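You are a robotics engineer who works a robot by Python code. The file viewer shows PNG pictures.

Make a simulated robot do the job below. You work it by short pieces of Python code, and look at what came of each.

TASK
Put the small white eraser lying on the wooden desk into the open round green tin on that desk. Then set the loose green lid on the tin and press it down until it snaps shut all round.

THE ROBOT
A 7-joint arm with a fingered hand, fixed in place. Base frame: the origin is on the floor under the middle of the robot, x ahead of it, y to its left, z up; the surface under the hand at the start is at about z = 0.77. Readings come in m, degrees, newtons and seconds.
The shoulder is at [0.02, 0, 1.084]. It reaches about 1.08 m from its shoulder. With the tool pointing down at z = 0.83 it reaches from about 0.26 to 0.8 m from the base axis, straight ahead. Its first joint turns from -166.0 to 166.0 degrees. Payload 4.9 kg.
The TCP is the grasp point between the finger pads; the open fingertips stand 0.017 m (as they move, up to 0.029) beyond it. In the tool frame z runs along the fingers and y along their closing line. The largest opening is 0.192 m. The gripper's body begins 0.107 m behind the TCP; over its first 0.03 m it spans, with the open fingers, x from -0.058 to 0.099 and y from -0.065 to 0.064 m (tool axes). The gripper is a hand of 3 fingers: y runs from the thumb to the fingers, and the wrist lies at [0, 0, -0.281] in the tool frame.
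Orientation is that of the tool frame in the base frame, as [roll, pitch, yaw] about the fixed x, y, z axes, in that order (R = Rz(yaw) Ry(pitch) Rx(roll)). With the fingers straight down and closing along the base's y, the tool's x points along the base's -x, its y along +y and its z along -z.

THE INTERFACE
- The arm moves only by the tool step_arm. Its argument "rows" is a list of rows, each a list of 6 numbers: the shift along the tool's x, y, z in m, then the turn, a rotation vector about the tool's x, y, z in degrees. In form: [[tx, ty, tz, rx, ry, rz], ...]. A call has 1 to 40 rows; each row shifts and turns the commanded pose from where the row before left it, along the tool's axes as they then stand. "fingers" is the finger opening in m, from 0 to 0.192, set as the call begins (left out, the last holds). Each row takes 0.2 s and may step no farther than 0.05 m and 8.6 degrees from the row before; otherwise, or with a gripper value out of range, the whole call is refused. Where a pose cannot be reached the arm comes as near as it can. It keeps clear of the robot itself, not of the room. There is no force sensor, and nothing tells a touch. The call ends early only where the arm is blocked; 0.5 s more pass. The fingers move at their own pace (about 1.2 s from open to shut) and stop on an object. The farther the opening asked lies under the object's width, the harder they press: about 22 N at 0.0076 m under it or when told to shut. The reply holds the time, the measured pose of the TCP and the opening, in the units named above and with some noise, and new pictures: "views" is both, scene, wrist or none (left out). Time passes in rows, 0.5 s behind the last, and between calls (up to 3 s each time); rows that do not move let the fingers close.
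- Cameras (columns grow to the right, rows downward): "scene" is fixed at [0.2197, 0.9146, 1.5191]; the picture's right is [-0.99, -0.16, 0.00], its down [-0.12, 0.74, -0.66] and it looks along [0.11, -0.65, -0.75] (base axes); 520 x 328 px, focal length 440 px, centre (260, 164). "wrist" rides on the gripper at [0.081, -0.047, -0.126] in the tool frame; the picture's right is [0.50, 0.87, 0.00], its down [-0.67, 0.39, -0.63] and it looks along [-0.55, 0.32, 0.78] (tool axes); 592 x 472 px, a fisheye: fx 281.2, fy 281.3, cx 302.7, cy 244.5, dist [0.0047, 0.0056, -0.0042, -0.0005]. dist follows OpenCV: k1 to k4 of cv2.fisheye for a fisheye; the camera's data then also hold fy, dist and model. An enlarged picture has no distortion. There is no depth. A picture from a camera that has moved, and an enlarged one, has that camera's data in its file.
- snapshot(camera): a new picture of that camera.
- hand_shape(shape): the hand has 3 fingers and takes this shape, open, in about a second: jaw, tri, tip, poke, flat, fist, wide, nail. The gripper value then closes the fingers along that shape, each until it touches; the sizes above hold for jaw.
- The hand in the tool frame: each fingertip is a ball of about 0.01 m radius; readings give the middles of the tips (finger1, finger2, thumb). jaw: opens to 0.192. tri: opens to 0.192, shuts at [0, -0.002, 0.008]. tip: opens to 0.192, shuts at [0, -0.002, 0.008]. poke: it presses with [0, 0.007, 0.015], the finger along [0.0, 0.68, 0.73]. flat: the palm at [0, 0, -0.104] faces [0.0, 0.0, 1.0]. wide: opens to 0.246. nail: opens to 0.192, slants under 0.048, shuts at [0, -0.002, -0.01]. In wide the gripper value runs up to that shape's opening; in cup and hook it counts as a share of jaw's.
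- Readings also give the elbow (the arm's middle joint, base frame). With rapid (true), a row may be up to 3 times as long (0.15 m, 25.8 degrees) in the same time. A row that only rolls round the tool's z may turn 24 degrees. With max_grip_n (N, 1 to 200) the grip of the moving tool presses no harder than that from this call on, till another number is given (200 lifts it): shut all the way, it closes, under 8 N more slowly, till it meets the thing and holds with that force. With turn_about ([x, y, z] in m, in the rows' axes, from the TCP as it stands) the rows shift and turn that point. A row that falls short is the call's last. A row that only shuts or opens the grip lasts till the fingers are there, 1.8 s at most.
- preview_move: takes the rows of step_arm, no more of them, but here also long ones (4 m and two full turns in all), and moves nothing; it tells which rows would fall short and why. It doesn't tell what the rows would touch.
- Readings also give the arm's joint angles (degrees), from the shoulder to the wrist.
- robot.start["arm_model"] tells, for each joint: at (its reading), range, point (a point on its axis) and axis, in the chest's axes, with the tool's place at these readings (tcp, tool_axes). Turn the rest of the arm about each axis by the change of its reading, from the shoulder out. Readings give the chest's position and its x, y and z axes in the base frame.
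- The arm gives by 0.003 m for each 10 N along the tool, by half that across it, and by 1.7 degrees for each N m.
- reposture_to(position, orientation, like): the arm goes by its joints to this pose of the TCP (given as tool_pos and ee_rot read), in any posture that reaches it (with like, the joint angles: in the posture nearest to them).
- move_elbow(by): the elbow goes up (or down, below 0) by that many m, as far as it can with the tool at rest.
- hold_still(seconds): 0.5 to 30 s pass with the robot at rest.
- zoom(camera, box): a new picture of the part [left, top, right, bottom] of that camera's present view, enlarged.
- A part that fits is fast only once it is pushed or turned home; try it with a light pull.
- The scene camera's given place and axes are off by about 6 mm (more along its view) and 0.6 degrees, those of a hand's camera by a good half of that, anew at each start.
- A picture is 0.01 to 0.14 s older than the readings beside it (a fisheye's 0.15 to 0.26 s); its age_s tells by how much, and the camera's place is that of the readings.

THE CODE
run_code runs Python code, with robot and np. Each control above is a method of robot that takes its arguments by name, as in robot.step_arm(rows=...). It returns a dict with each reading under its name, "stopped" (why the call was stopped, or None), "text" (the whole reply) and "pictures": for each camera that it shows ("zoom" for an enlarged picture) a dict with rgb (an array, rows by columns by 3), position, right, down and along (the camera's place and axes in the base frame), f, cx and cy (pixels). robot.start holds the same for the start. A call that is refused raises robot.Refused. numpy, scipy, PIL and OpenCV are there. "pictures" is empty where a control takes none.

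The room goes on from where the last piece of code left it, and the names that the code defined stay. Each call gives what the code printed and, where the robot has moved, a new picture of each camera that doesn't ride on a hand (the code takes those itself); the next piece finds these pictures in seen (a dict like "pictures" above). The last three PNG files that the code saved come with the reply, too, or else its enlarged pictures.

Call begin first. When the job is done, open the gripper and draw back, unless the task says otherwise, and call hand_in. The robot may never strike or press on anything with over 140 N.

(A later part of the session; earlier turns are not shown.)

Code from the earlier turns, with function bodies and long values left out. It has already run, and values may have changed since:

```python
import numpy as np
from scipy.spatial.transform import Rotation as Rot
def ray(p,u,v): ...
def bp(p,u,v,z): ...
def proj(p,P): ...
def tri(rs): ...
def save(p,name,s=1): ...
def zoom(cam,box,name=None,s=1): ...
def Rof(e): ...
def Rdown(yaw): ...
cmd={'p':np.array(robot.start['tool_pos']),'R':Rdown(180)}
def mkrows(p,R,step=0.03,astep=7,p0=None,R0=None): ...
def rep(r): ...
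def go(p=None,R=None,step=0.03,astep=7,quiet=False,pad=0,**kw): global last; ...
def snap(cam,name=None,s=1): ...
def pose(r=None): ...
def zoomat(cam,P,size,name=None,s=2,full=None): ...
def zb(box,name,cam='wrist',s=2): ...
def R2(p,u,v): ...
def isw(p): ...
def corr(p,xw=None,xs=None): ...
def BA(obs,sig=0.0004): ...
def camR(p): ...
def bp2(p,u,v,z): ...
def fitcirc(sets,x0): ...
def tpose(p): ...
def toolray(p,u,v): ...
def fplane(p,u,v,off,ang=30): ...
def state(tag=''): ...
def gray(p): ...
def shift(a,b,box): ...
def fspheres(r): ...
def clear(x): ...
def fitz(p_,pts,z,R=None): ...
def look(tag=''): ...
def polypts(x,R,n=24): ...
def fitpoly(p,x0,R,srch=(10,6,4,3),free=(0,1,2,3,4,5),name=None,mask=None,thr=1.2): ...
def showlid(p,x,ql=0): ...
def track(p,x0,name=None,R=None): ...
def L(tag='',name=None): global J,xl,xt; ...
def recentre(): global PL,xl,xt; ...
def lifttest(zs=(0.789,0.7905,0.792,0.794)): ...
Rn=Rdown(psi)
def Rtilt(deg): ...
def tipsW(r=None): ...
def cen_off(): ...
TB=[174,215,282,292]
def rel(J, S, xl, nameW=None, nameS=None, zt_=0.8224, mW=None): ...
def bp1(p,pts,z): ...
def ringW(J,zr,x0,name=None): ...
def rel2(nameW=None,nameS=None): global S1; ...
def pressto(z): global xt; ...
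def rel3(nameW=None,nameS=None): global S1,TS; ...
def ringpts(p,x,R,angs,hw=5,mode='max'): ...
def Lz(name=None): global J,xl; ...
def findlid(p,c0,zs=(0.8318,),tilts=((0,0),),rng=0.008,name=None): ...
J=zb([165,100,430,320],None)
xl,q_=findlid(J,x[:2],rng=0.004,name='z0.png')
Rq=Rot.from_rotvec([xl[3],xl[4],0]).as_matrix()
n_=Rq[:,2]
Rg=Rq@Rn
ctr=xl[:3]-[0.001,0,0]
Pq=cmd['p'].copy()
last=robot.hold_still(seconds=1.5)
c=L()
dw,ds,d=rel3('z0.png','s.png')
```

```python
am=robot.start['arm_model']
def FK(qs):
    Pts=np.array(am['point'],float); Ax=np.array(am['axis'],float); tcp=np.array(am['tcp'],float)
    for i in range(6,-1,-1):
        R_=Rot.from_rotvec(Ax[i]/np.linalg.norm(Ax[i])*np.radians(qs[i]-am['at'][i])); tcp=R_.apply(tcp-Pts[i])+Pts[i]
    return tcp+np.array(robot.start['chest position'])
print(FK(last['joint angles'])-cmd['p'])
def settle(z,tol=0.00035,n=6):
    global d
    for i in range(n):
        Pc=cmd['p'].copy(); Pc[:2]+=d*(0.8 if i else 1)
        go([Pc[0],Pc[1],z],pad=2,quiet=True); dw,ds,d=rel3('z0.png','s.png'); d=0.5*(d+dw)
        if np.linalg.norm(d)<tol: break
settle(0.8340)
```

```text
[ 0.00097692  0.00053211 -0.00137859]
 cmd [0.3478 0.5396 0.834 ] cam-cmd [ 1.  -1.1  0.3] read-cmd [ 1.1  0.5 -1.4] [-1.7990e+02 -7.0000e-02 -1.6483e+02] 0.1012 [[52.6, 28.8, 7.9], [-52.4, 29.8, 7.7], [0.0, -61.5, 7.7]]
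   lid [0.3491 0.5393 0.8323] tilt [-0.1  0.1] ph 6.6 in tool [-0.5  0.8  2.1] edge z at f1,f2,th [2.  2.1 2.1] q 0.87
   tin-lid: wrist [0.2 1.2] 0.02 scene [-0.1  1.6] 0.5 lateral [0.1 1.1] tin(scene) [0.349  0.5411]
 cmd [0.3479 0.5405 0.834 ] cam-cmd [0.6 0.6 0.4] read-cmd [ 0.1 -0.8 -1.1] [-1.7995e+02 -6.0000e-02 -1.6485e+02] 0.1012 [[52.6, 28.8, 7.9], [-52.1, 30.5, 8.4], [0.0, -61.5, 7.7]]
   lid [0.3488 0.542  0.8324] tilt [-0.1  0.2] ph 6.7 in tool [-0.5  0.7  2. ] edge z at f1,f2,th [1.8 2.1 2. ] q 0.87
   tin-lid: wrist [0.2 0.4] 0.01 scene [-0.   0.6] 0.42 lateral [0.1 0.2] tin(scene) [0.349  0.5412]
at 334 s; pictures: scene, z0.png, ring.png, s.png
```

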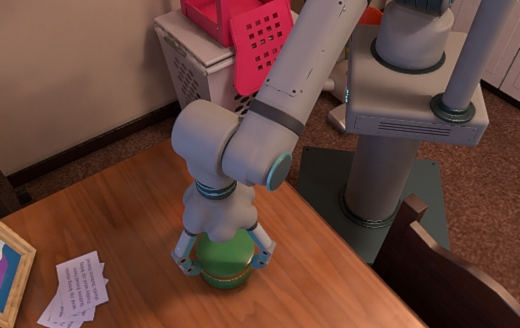

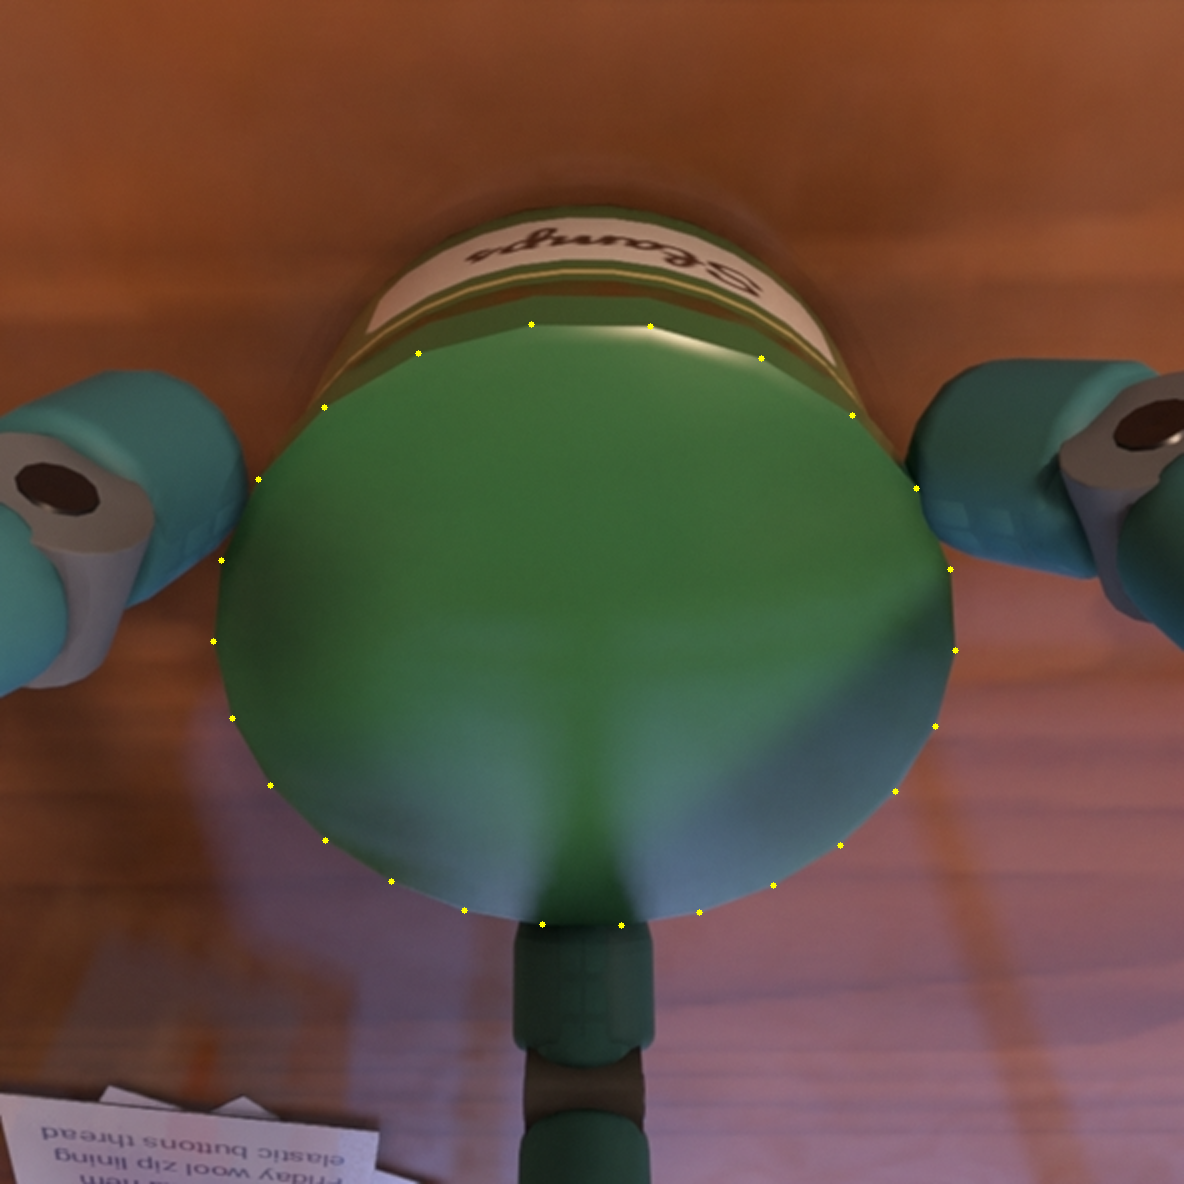

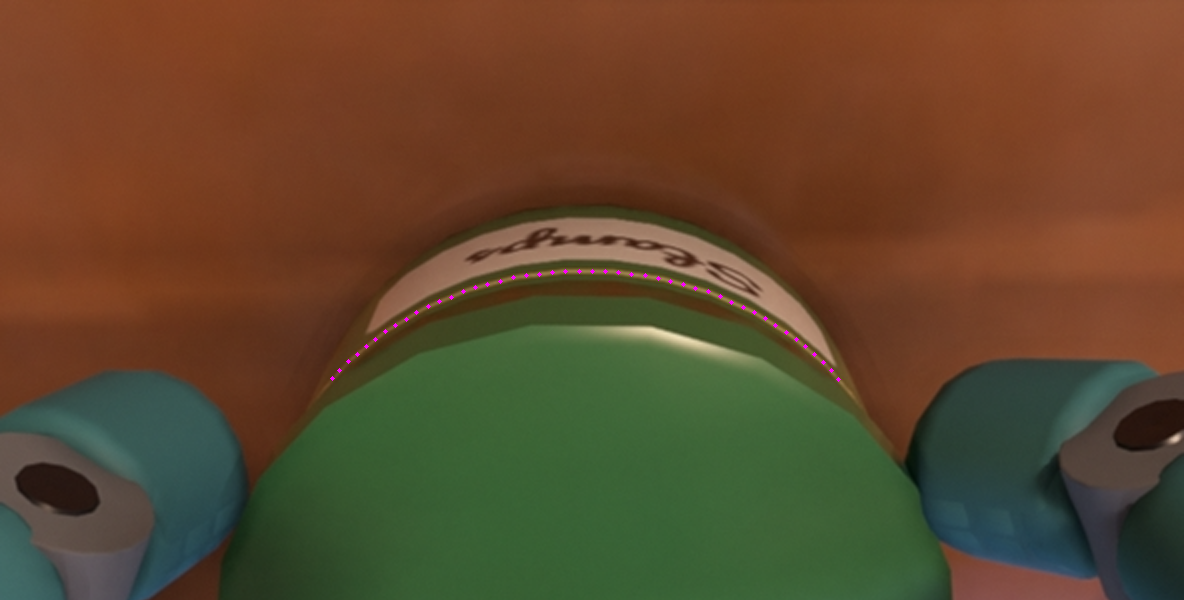

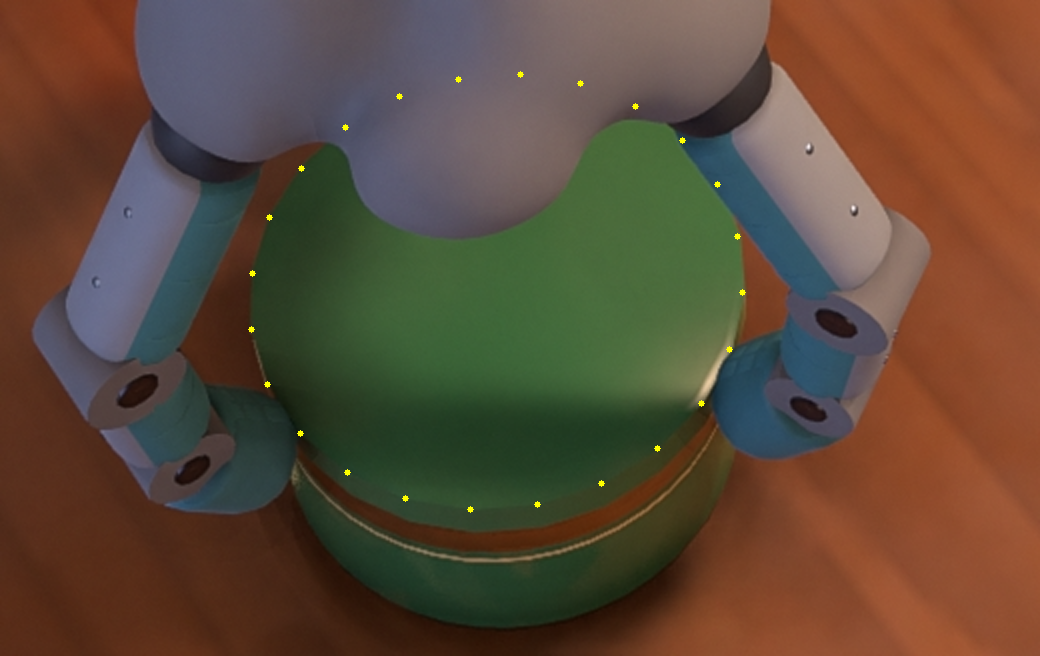

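```python
go(fingers=0.118,pad=5,quiet=True); xt=None; rel3()
Pp=cmd['p'].copy(); Pp[:2]+=(xl[:2]-tpose(J)[0][:2])*0.8
go([cmd['p'][0],cmd['p'][1],0.858],step=0.006,quiet=True)
go([Pp[0],Pp[1],0.858],fingers=0.062,pad=9,quiet=True); state()
WB=[175,115,430,315]
def pressto(z,dxy=(0,0)):
    global xt,Pp
    Pp[:2]+=dxy
    go([Pp[0],Pp[1],z],step=0.002,pad=1,quiet=True); xt=None; rel3('z0.png','s.png')
    F=(0.5*(tpose(J)[0][2]+last['tool_pos'][2])-z)/0.0003; print('   force ~',round(F),'FK-cmd',np.round((FK(last['joint angles'])-cmd['p'])*1000,1),last['joint angles']); return F
for z in (0.851,0.847,0.843,0.839,0.835):
    F=pressto(z,(-0.0002,-0.0003) if z<0.846 else (0,0))
    if F>55 or last['stopped'] or xl[2]<0.828: break
```

```text
cmd [0.3479 0.5405 0.834 ] cam-cmd [ 0.7  0.8 -0.1] read-cmd [ 0.1 -0.7 -1.5] [-1.7998e+02 -3.0000e-02 -1.6486e+02] 0.1182 [[60.1, 33.6, 9.1], [-60.4, 34.4, 8.3], [0.2, -68.8, 8.2]]
   lid [0.3488 0.5421 0.8325] tilt [-0.1  0.2] ph 6.5 in tool [-0.4  0.6  1.5] edge z at f1,f2,th [1.4 1.6 1.4] q 0.92
   tin-lid: wrist [0.3 0.3] 0.02 scene [-0.   0.6] 0.49 lateral [0.1 0.2] tin(scene) [0.349  0.5412]
 cmd [0.3481 0.5411 0.858 ] cam-cmd [ 1.1 -0.8 -1.3] read-cmd [ 1.1 -1.2 -1. ] [-1.7984e+02 -3.0000e-02 -1.6499e+02] 0.0608 [[35.6, 19.6, 7.4], [-34.8, 20.1, 7.7], [0.0, -41.2, 8.2]]
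 cmd [0.3481 0.5411 0.851 ] cam-cmd [ 1.4  1.4 -0.4] read-cmd [ 2.3  1.  -0.6] [-1.7999e+02 -1.1000e-01 -1.6479e+02] 0.0613 [[35.6, 19.6, 7.4], [-34.8, 20.1, 7.7], [0.0, -41.2, 8.2]]
   lid [0.3492 0.5418 0.832 ] tilt [-0.1  0.3] ph 6.6 in tool [ 0.5 -0.6 18.7] edge z at f1,f2,th [18.6 18.8 18.7] q 0.74
   tin-lid: wrist [0.3 0.3] 0.01 scene [-0.1  0.7] 0.38 lateral [0.1 0.1] tin(scene) [0.349  0.5412]
   force ~ -2 FK-cmd [ 1.8  1.2 -0.2] [-64.8, 29.9, 20.2, 72.6, 0.1, 57.3, -40.3]
 cmd [0.3481 0.5411 0.847 ] cam-cmd [2.2 1.3 2.3] read-cmd [1.8 0.9 3.6] [ 1.7995e+02 -8.0000e-02 -1.6481e+02] 0.0627 [[34.7, 20.4, 6.6], [-35.5, 20.1, 6.8], [0.0, -41.2, 8.2]]
   lid [0.3498 0.5413 0.8314] tilt [-0.1  0.2] ph 6.7 in tool [ 0.7 -1.  17.9] edge z at f1,f2,th [17.8 18.1 17.8] q 0.73
   tin-lid: wrist [0.2 0.3] 0.02 scene [-0.2  0.7] 0.43 lateral [-0.  0.] tin(scene) [0.349  0.5413]
   force ~ 10 FK-cmd [1.8 1.3 2.7] [-64.8, 30.0, 20.2, 72.6, 0.1, 57.2, -40.4]
 cmd [0.3479 0.5408 0.843 ] cam-cmd [3.4 1.2 6.6] read-cmd [2.1 1.7 7.5] [-1.7989e+02  1.4000e-01 -1.6489e+02] 0.0629 [[34.7, 20.4, 6.6], [-35.5, 20.1, 6.8], [0.0, -41.2, 8.2]]
   lid [0.351  0.5407 0.8319] tilt [-0.2  0.1] ph 6.6 in tool [ 0.7 -1.2 17.7] edge z at f1,f2,th [17.5 18.  17.7] q 0.72
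   tin-lid: wrist [0.2 0.2] 0.02 scene [-0.2  0.7] 0.46 lateral [0. 0.] tin(scene) [0.3491 0.5415]
   force ~ 23 FK-cmd [2.2 2.7 7.5] [-64.9, 30.0, 20.2, 72.5, -0.1, 57.2, -40.2]
 cmd [0.3477 0.5405 0.839 ] cam-cmd [ 1.3  2.1 10.6] read-cmd [ 1.3  2.5 10.9] [-179.78    0.29 -164.77] 0.061 [[34.7, 20.4, 6.6], [-35.8, 20.3, 7.6], [0.0, -41.2, 8.2]]
   lid [0.3487 0.5411 0.8317] tilt [-0.3  0.1] ph 6.7 in tool [ 0.7 -1.3 17.9] edge z at f1,f2,th [17.6 18.3 17.9] q 0.73
   tin-lid: wrist [0.3 0.2] 0.01 scene [-0.2  0.6] 0.44 lateral [ 0.1 -0. ] tin(scene) [0.3492 0.5416]
   force ~ 36 FK-cmd [ 2.1  2.9 10.6] [-65.0, 30.1, 20.2, 72.5, -0.3, 57.2, -40.0]
 cmd [0.3475 0.5402 0.835 ] cam-cmd [ 1.1  3.2 15.2] read-cmd [ 1.5  2.8 14.8] [-179.92    0.   -164.81] 0.0614 [[35.0, 19.9, 8.4], [-34.9, 19.8, 7.0], [0.0, -41.2, 8.2]]
   lid [0.3483 0.5422 0.8322] tilt [0.  0.3] ph 6.4 in tool [ 0.6 -1.1 18. ] edge z at f1,f2,th [17.7 18.1 18.2] q 0.72
   tin-lid: wrist [0.1 0.2] 0.01 scene [-0.1  0.5] 0.35 lateral [0.  0.1] tin(scene) [0.3492 0.5417]
   force ~ 50 FK-cmd [ 2.5  3.1 14.6] [-64.9, 30.2, 20.2, 72.3, -0.1, 57.4, -40.3]
at 345 s; pictures: scene, z0.png, ring.png, s.png
```

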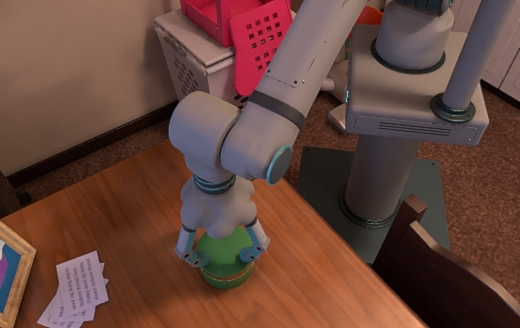

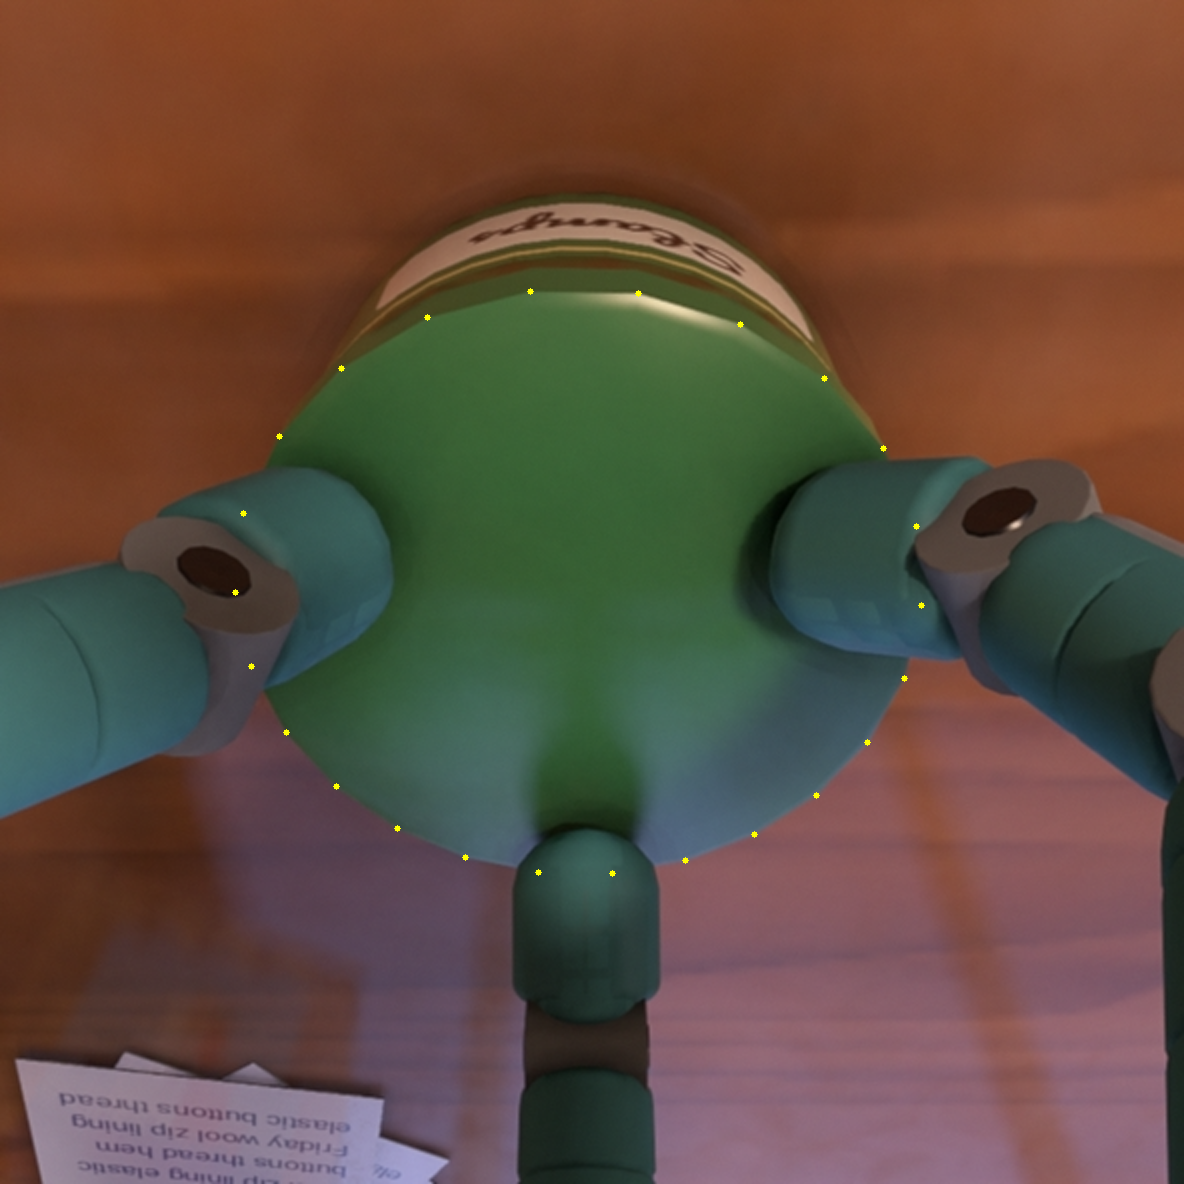

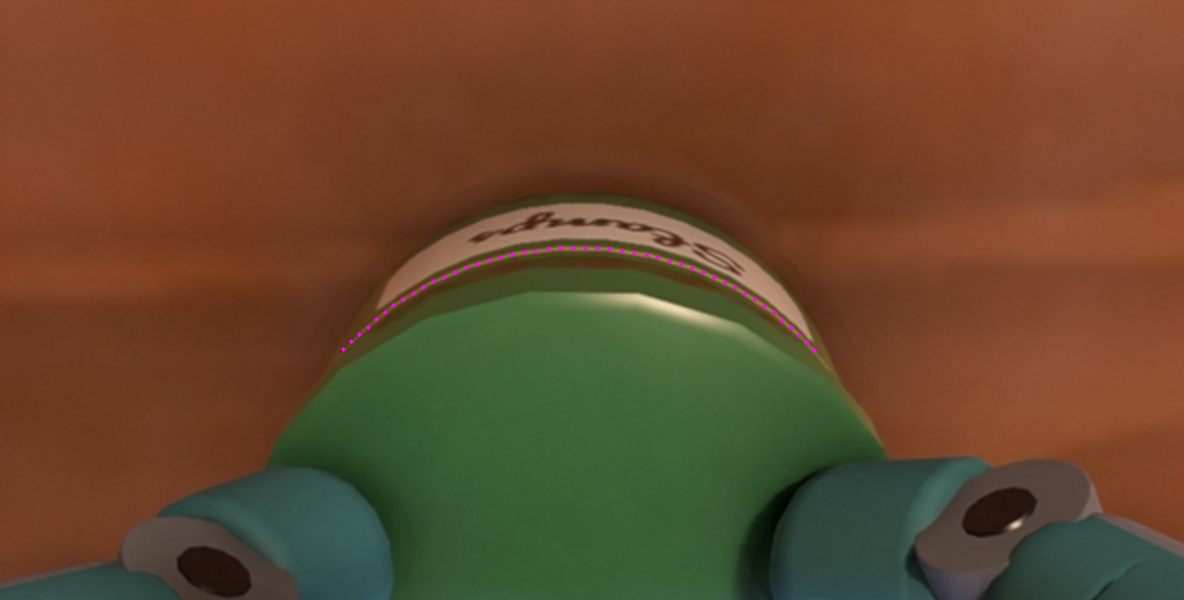

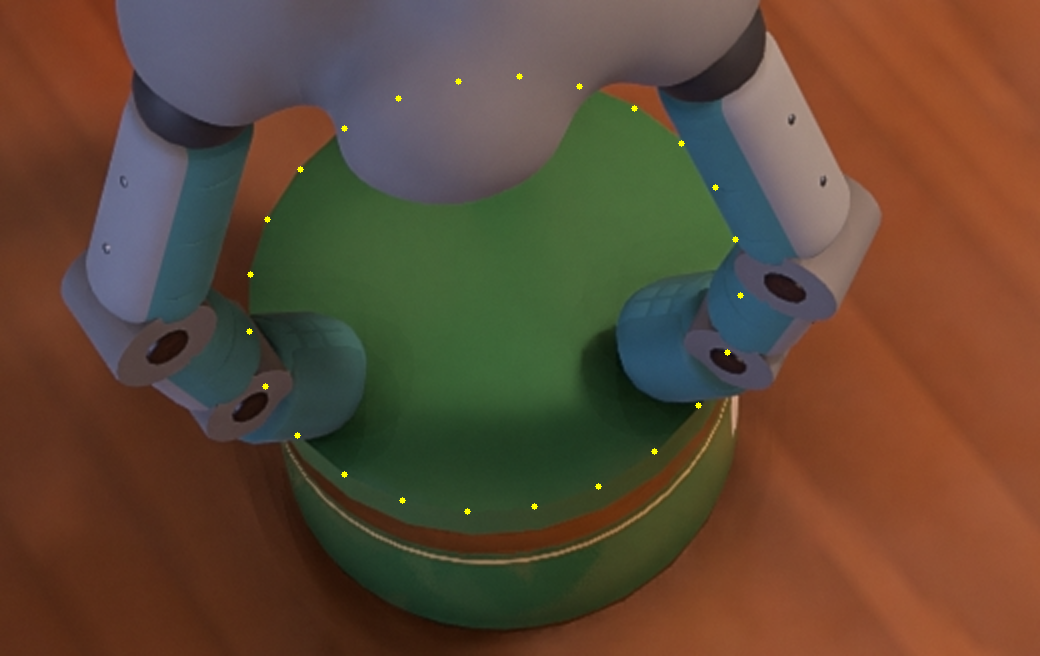

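```python
for z in (0.832,0.8295,0.827,0.825,0.823):
    F=pressto(z,(-0.0001,-0.0002))
    if F>92 or last['stopped'] or xl[2]<0.828: break
```

```text
cmd [0.3474 0.54   0.832 ] cam-cmd [ 3.6  0.8 15.1] read-cmd [ 3.5 -1.2 14.6] [-1.7926e+02 -4.0000e-02 -1.6495e+02] 0.0626 [[26.1, 14.8, 4.6], [-27.0, 16.7, 4.0], [-0.1, -38.9, 4.6]]
   lid [0.3509 0.5389 0.8303] tilt [-1.1 -0.2] ph 21.4 in tool [ 0.6 -1.6 16.8] edge z at f1,f2,th [16.9 17.  16.5] q 0.74
   tin-lid: wrist [ 0.3 -0. ] 0.03 scene [-0.   0.8] 0.49 lateral [ 0.3 -0.1] tin(scene) [0.3492 0.5417]
   force ~ 49 FK-cmd [ 3.5  1.2 14.3] [-64.9, 30.6, 20.2, 72.2, -0.5, 57.6, -39.9]
 cmd [0.3473 0.5398 0.8295] cam-cmd [ 2.1  3.1 20.5] read-cmd [ 2.8  4.1 20.9] [-179.23    0.41 -165.1 ] 0.0609 [[33.1, 19.1, 7.3], [-35.4, 19.9, 6.5], [0.0, -39.5, 7.8]]
   lid [0.3504 0.5422 0.8272] tilt [-4.3 -2.1] ph 20.5 in tool [-0.6 -0.7 22.8] edge z at f1,f2,th [24.9 24.2 19.3] q 0.43
   tin-lid: wrist [-0.5  0.9] 0.07 scene [ 0.1 -2.8] 0.33 lateral [-0.9  0.5] tin(scene) [0.3492 0.5419]
   force ~ 69 FK-cmd [ 3.2  4.5 19.9] [-65.2, 30.5, 20.1, 72.1, -0.9, 57.6, -39.3]
at 348 s; pictures: scene, z0.png, ring.png, s.png
```

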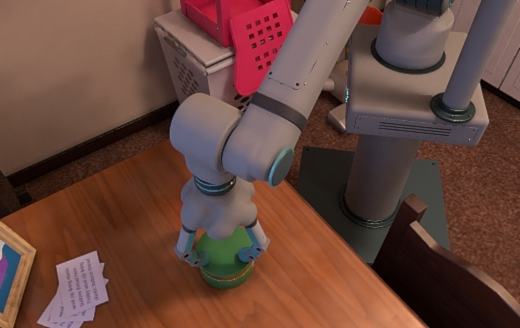

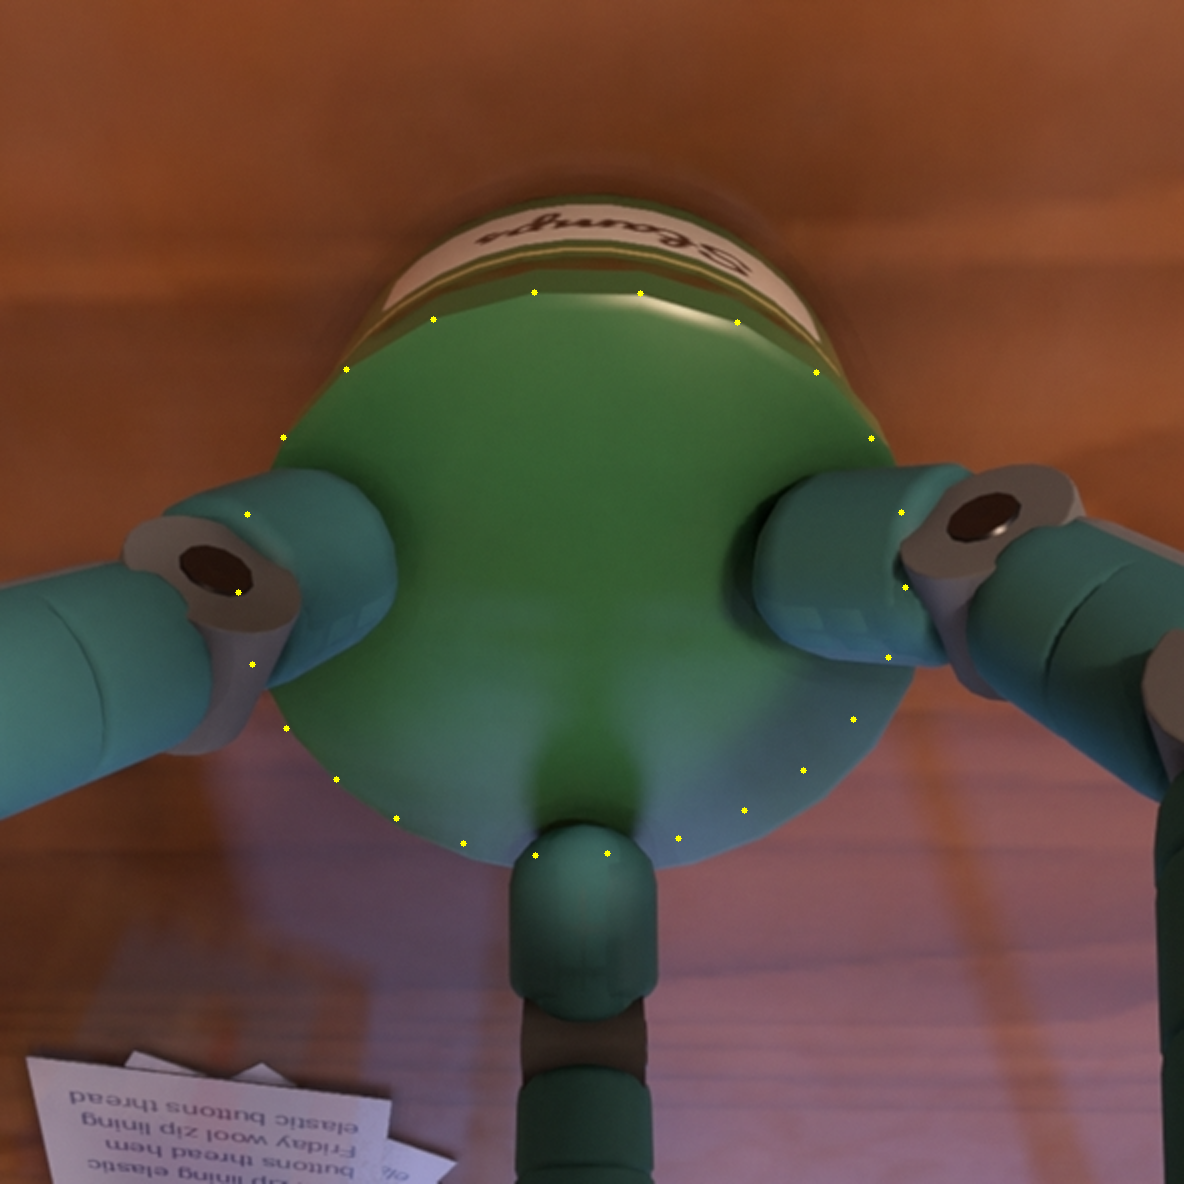

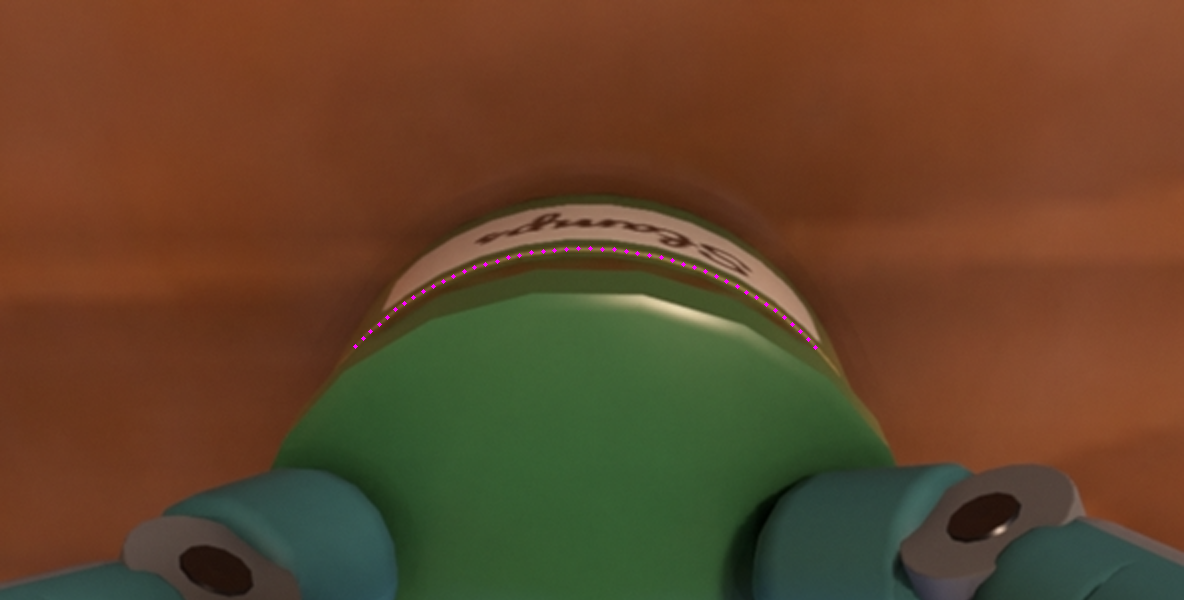

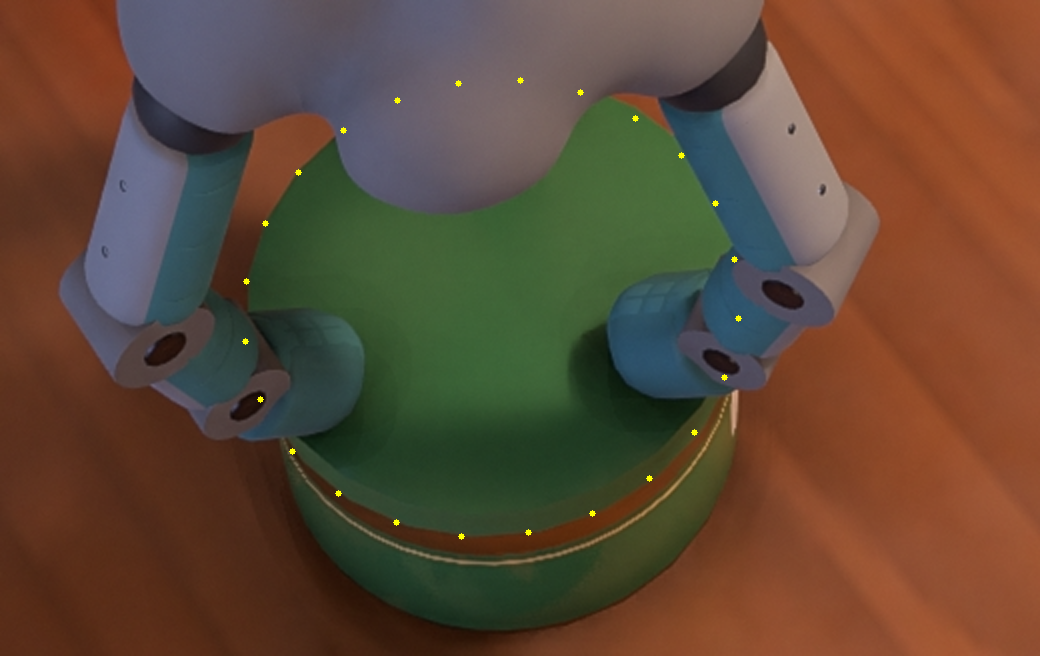

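```python
import inspect
print(TB, WB)
s=zoom('scene',TB,'s.png')
w=snap('wrist'); save(w,'w.png',1.5) if True else None
z=zoom('wrist',[175,115,430,315],'z0.png')
```

```text
[174, 215, 282, 292] [175, 115, 430, 315]
at 348 s; pictures: s.png, w.png, z0.png
```

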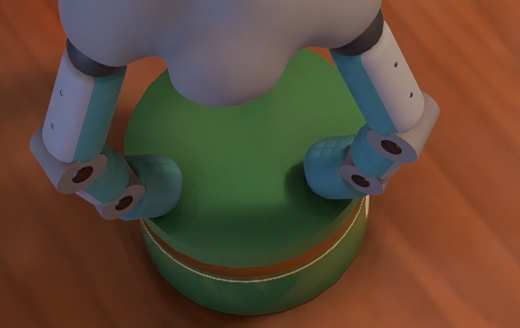

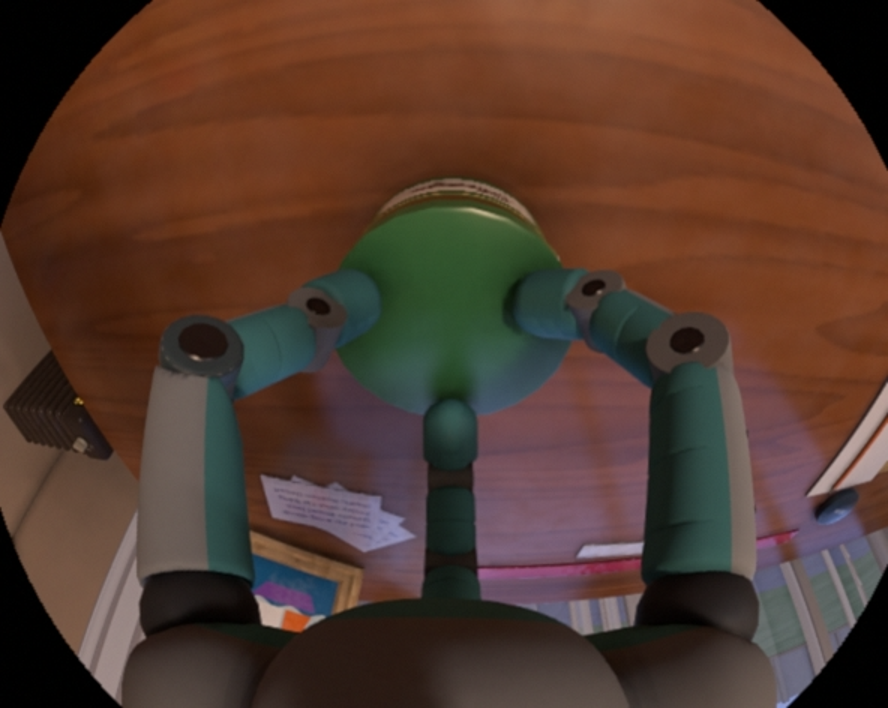

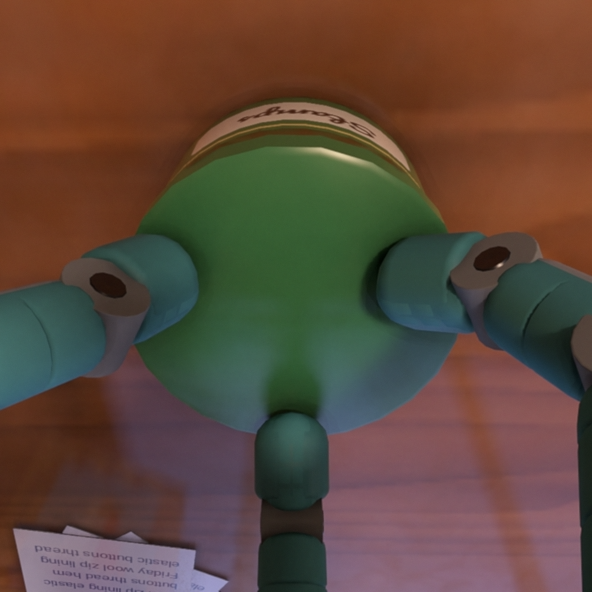

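```python
T=[]
for i in range(8):
    r=robot.hold_still(seconds=0.5); last=r
    T.append(r['tool_pos'])
    print(r['t'],r['tool_pos'],r['ee_rot'],r['finger_gap'],(np.array(r['fingertips'])*1000).round(1).tolist(),r['joint angles'])
print(np.mean(T,0)-cmd['p'])
print(robot.start['arm_model'])
print(robot.start['text'])
s=zoom('scene',[195,250,265,292],'s.png')
```

```text
348.1 [0.3502, 0.5443, 0.8507] [-179.6, 0.2, -165.1] 0.0617 [[36.0, 20.0, 7.1], [-37.6, 20.6, 8.1], [0.0, -40.5, 8.4]] [-65.1, 30.4, 20.1, 72.2, -0.6, 57.5, -39.4]
348.6 [0.3503, 0.5429, 0.8491] [180.0, 0.4, -165.2] 0.0627 [[36.0, 20.0, 7.1], [-37.6, 20.6, 8.1], [0.0, -40.5, 8.4]] [-65.0, 30.1, 20.3, 72.5, -0.4, 56.9, -39.6]
349.1 [0.3508, 0.5433, 0.8494] [179.7, 0.6, -165.1] 0.0618 [[36.0, 19.1, 7.4], [-37.6, 20.6, 8.1], [0.0, -40.5, 8.4]] [-65.0, 29.9, 20.3, 72.6, -0.3, 56.6, -39.8]
349.6 [0.351, 0.544, 0.8497] [179.5, 0.5, -164.9] 0.0617 [[36.1, 19.5, 7.3], [-36.1, 20.8, 8.7], [0.0, -42.4, 8.9]] [-64.9, 29.9, 20.3, 72.6, -0.1, 56.5, -40.2]
350.1 [0.351, 0.5436, 0.8497] [179.5, 0.4, -164.9] 0.0614 [[36.1, 19.5, 7.3], [-36.1, 20.8, 8.7], [0.2, -41.2, 7.8]] [-64.8, 29.9, 20.3, 72.6, 0.0, 56.5, -40.3]
350.6 [0.3515, 0.5438, 0.8494] [179.7, 0.3, -164.9] 0.0629 [[36.1, 19.5, 7.3], [-37.1, 20.6, 7.6], [0.2, -41.2, 7.8]] [-64.8, 30.1, 20.2, 72.4, 0.0, 56.9, -40.4]
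351.1 [0.3515, 0.5437, 0.8492] [179.6, 0.1, -164.8] 0.0637 [[36.2, 19.9, 6.6], [-37.1, 20.6, 7.6], [0.2, -41.2, 7.8]] [-64.8, 30.0, 20.3, 72.5, 0.1, 56.7, -40.5]
351.6 [0.3514, 0.544, 0.8497] [179.4, 0.4, -164.7] 0.0618 [[36.0, 20.0, 7.9], [-35.7, 21.1, 8.6], [0.2, -41.2, 7.8]] [-64.8, 29.8, 20.3, 72.7, 0.2, 56.5, -40.6]
[0.00366026 0.00388749 0.0201125 ]
{'at': [-89.53, 3.5, 9.84, 89.96, 0.0, 76.7, -0.48], 'range': [[-164.0, 164.0], [-84.0, 118.0], [-26.0, 95.0], [2.0, 147.0], [-164.0, 164.0], [-115.0, 115.0], [-172.0, 172.0]], 'point': [[0.02, -0.0001, -0.1732], [0.02, -0.0001, 0.0002], [0.0201, 0.0109, 0.1808], [0.0207, 0.0912, 0.3476], [0.0219, 0.2315, 0.3552], [0.0924, 0.5097, 0.2893], [0.0924, 0.5097, 0.2193]], 'axis': [[0.0, 0.0001, -1.0], [-1.0, 0.0081, 0.0], [-1.0, 0.0081, 0.0], [-1.0, 0.0081, 0.0], [0.0079, 0.9732, -0.2299], [-1.0, 0.0081, -0.0001], [0.0001, 0.0001, -1.0]], 'slides': [False, False, False, False, False, False, False], 'tcp': [0.0924, 0.5097, 0.0081], 'tool_axes': [[-1.0, -0.0002, -0.0001], [-0.0002, 1.0, 0.0001], [0.0001, 0.0001, -1.0]]}
t: 0.0
tool_pos: [0.0916, 0.5093, 1.0917]
ee_rot: [180.0, 0.0, 180.0]
finger_gap: 0.192
shape: jaw
fingertips: [[0.0907, 0.0533, 0.0081], [-0.0907, 0.0534, 0.0083], [0.0, -0.1065, 0.0077]]
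joint angles: [-89.5, 3.5, 9.8, 90.0, 0.0, 76.7, -0.5]
elbow: [0.0213, 0.0867, 1.4324]
chest position: [0.0002, 0.0011, 1.0836]
chest axes: [[1.0, 0.0002, 0.0], [-0.0002, 1.0, -0.0001], [0.0, 0.0001, 1.0]]
at 352 s; pictures: scene, s.png
```

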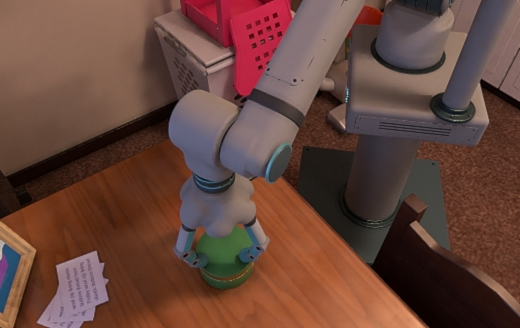

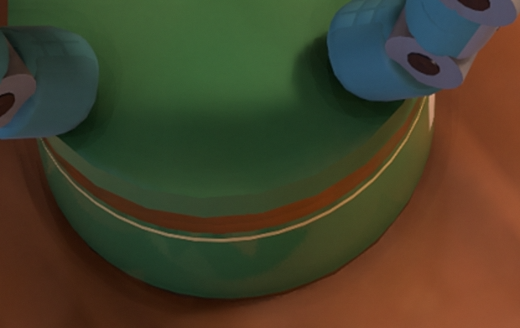

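```python
xl[:]=[0.3495,0.542,0.8318,0,0,np.radians(6.5)]; xt=None
dw,ds,d=rel3('z0.png','s.png')
print(xl[:3],np.degrees(xl[3:]))
```

```text
 cmd [0.3473 0.5398 0.8295] cam-cmd [ 4.2  5.3 19.6] read-cmd [ 4.1  4.2 20.2] [ 179.43    0.4  -164.75] 0.0618 [[36.0, 20.0, 7.9], [-35.7, 21.1, 8.6], [0.2, -41.2, 7.8]]
   lid [0.3499 0.5437 0.8312] tilt [-0.1  0.1] ph 6.7 in tool [ 2.1 -1.2 17.9] edge z at f1,f2,th [17.8 18.6 17.4] q 0.74
   tin-lid: wrist [ 0.2 -0.1] 0.02 scene [-0.2  0.1] 0.42 lateral [-0.  -0.4] tin(scene) [0.3492 0.5422]
[0.34988617 0.54370039 0.83117913] [-0.06633266  0.09405516  6.69059558]
at 352 s; pictures: z0.png, ring.png, s.png
```

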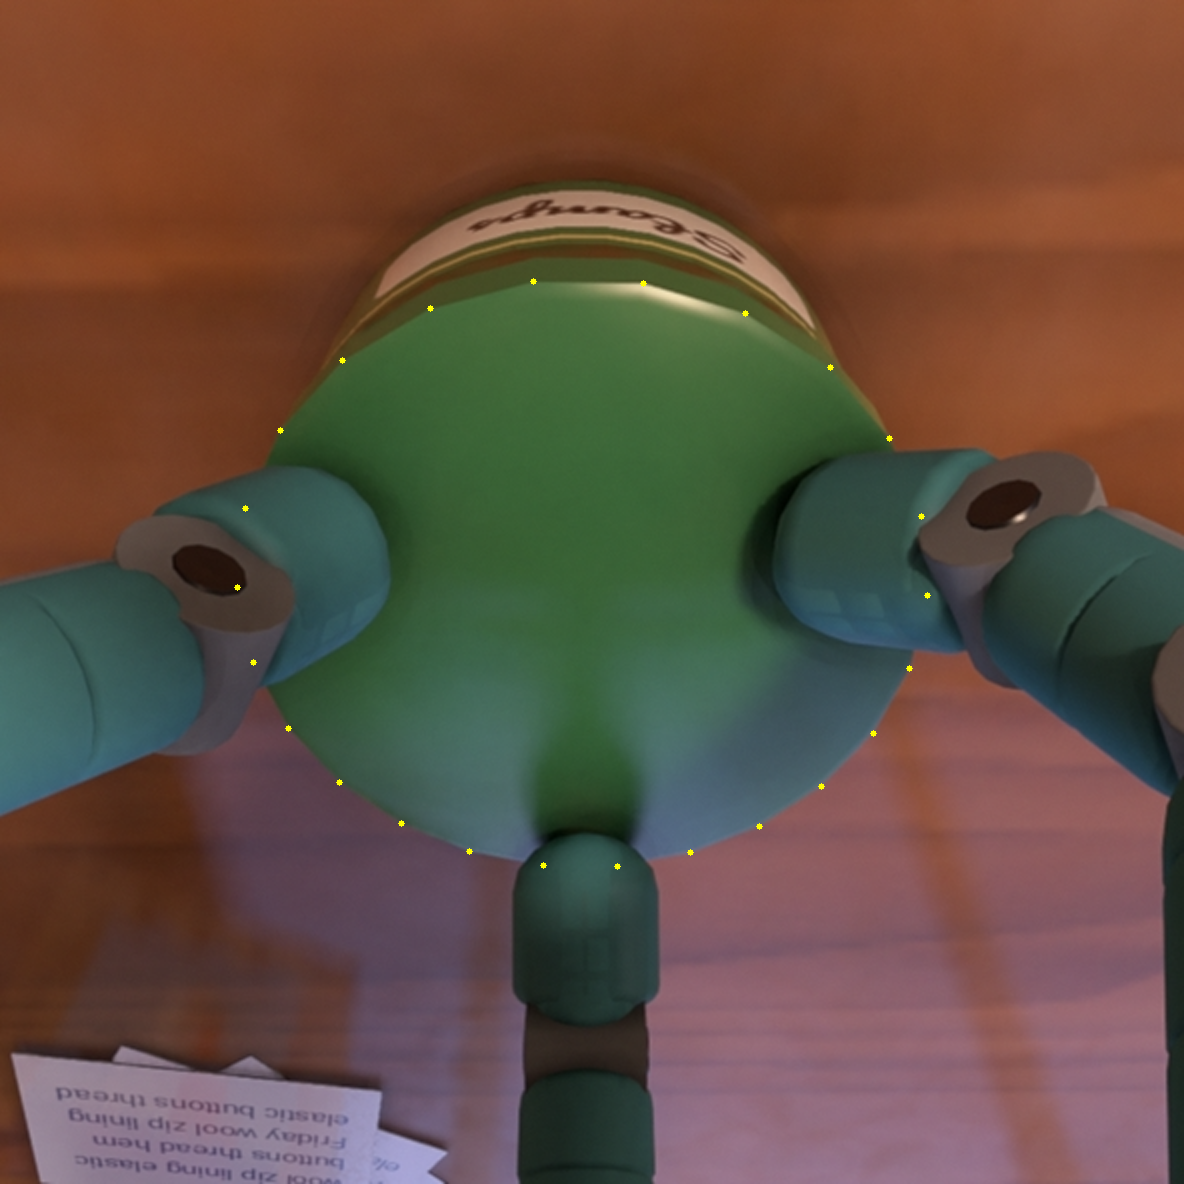

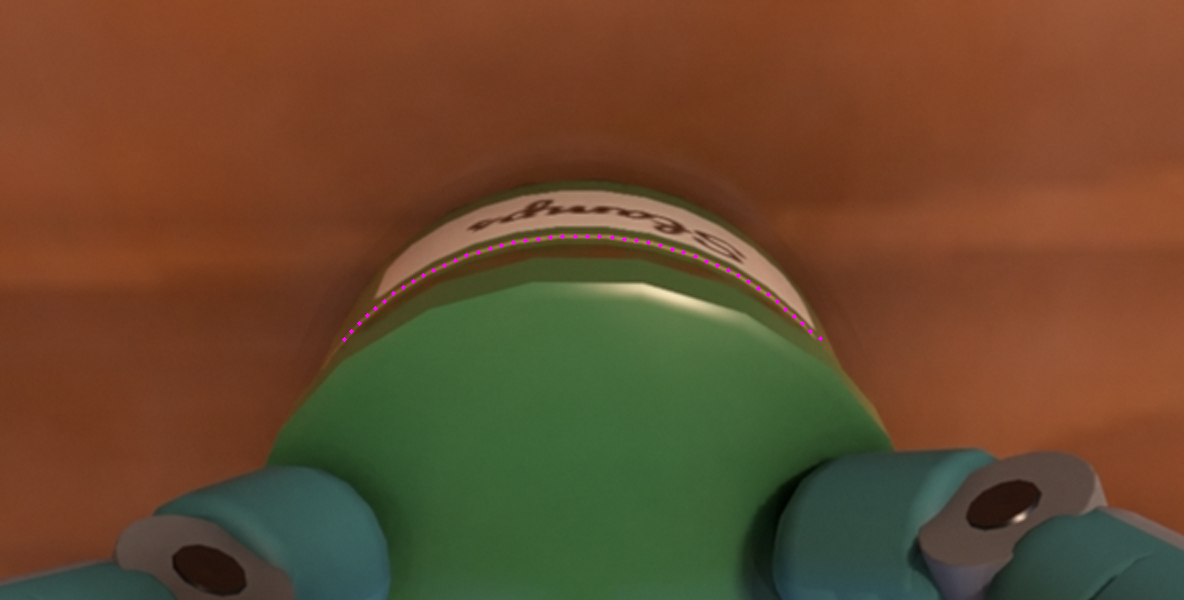

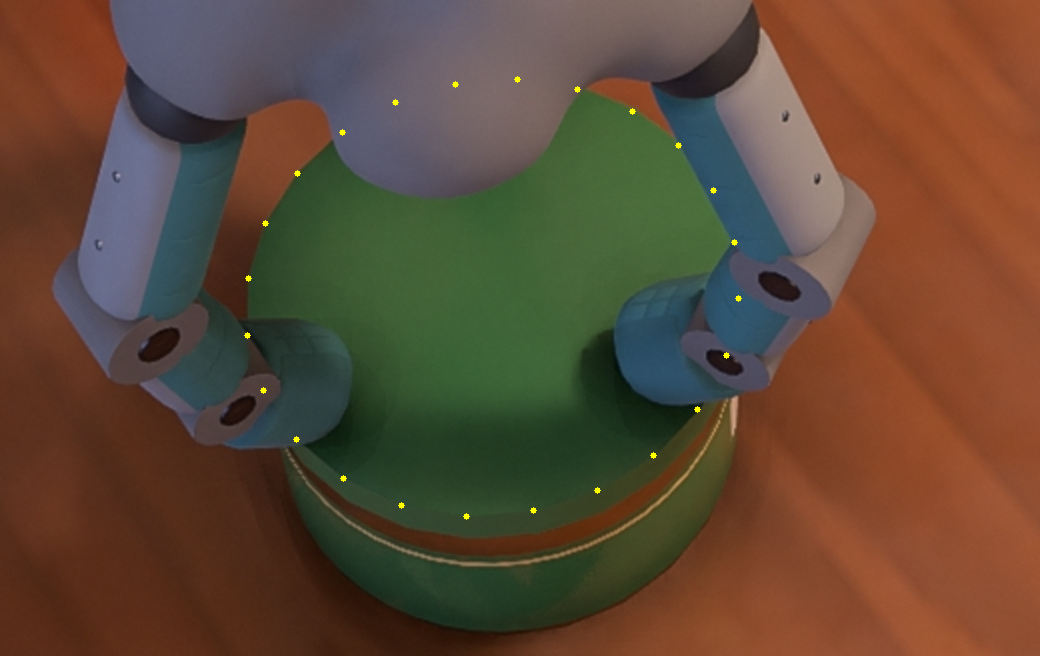

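```python
def pr(r): print(r['t'],r['tool_pos'],r['ee_rot'],r['finger_gap'],(np.array(r['fingertips'])*1000).round(1).tolist(),'F~',round((r['tool_pos'][2]-cmd['p'][2])/0.0003))
for z in (0.827,0.8245):
    r=go([cmd['p'][0],cmd['p'][1],z],step=0.001,pad=2,quiet=True); pr(r)
    r=robot.hold_still(seconds=0.5); last=r; pr(r)
    if r['tool_pos'][2]<0.8465 or r['stopped']: break
xt=None
dw,ds,d=rel3('z0.png','s.png')
```

```text
352.8 [0.3516, 0.5437, 0.8495] [179.5, 0.2, -164.7] 0.0619 [[36.0, 20.0, 7.9], [-35.7, 21.1, 8.6], [0.2, -41.2, 7.8]] F~ 75
353.4 [0.3516, 0.5437, 0.8495] [179.5, 0.2, -164.7] 0.0619 [[36.0, 20.0, 7.9], [-35.7, 21.1, 8.6], [0.2, -41.2, 7.8]] F~ 75
354.8 [0.3515, 0.5439, 0.8491] [179.9, 0.0, -164.6] 0.0619 [[35.4, 20.4, 7.7], [-33.3, 20.8, 6.4], [0.2, -41.2, 7.8]] F~ 82
355.3 [0.3513, 0.5441, 0.8494] [179.6, -0.1, -164.4] 0.0609 [[36.0, 20.6, 8.4], [-33.2, 18.5, 7.8], [0.2, -41.2, 7.8]] F~ 83
 cmd [0.3473 0.5398 0.8245] cam-cmd [ 3.1  3.4 25.1] read-cmd [ 4.   4.3 24.9] [ 179.58   -0.21 -164.28] 0.0609 [[36.0, 20.6, 8.4], [-33.2, 18.5, 7.8], [0.2, -41.2, 7.8]]
   lid [0.349  0.5418 0.8317] tilt [0.1 0.2] ph 6.9 in tool [ 1.7 -1.1 18. ] edge z at f1,f2,th [18.2 18.  17.7] q 0.74
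   tin-lid: wrist [ 0.1 -0.2] 0.01 scene [-0.   0.1] 0.37 lateral [ 0.1 -0.2] tin(scene) [0.3493 0.5423]
at 355 s; pictures: scene, z0.png, ring.png, s.png
```

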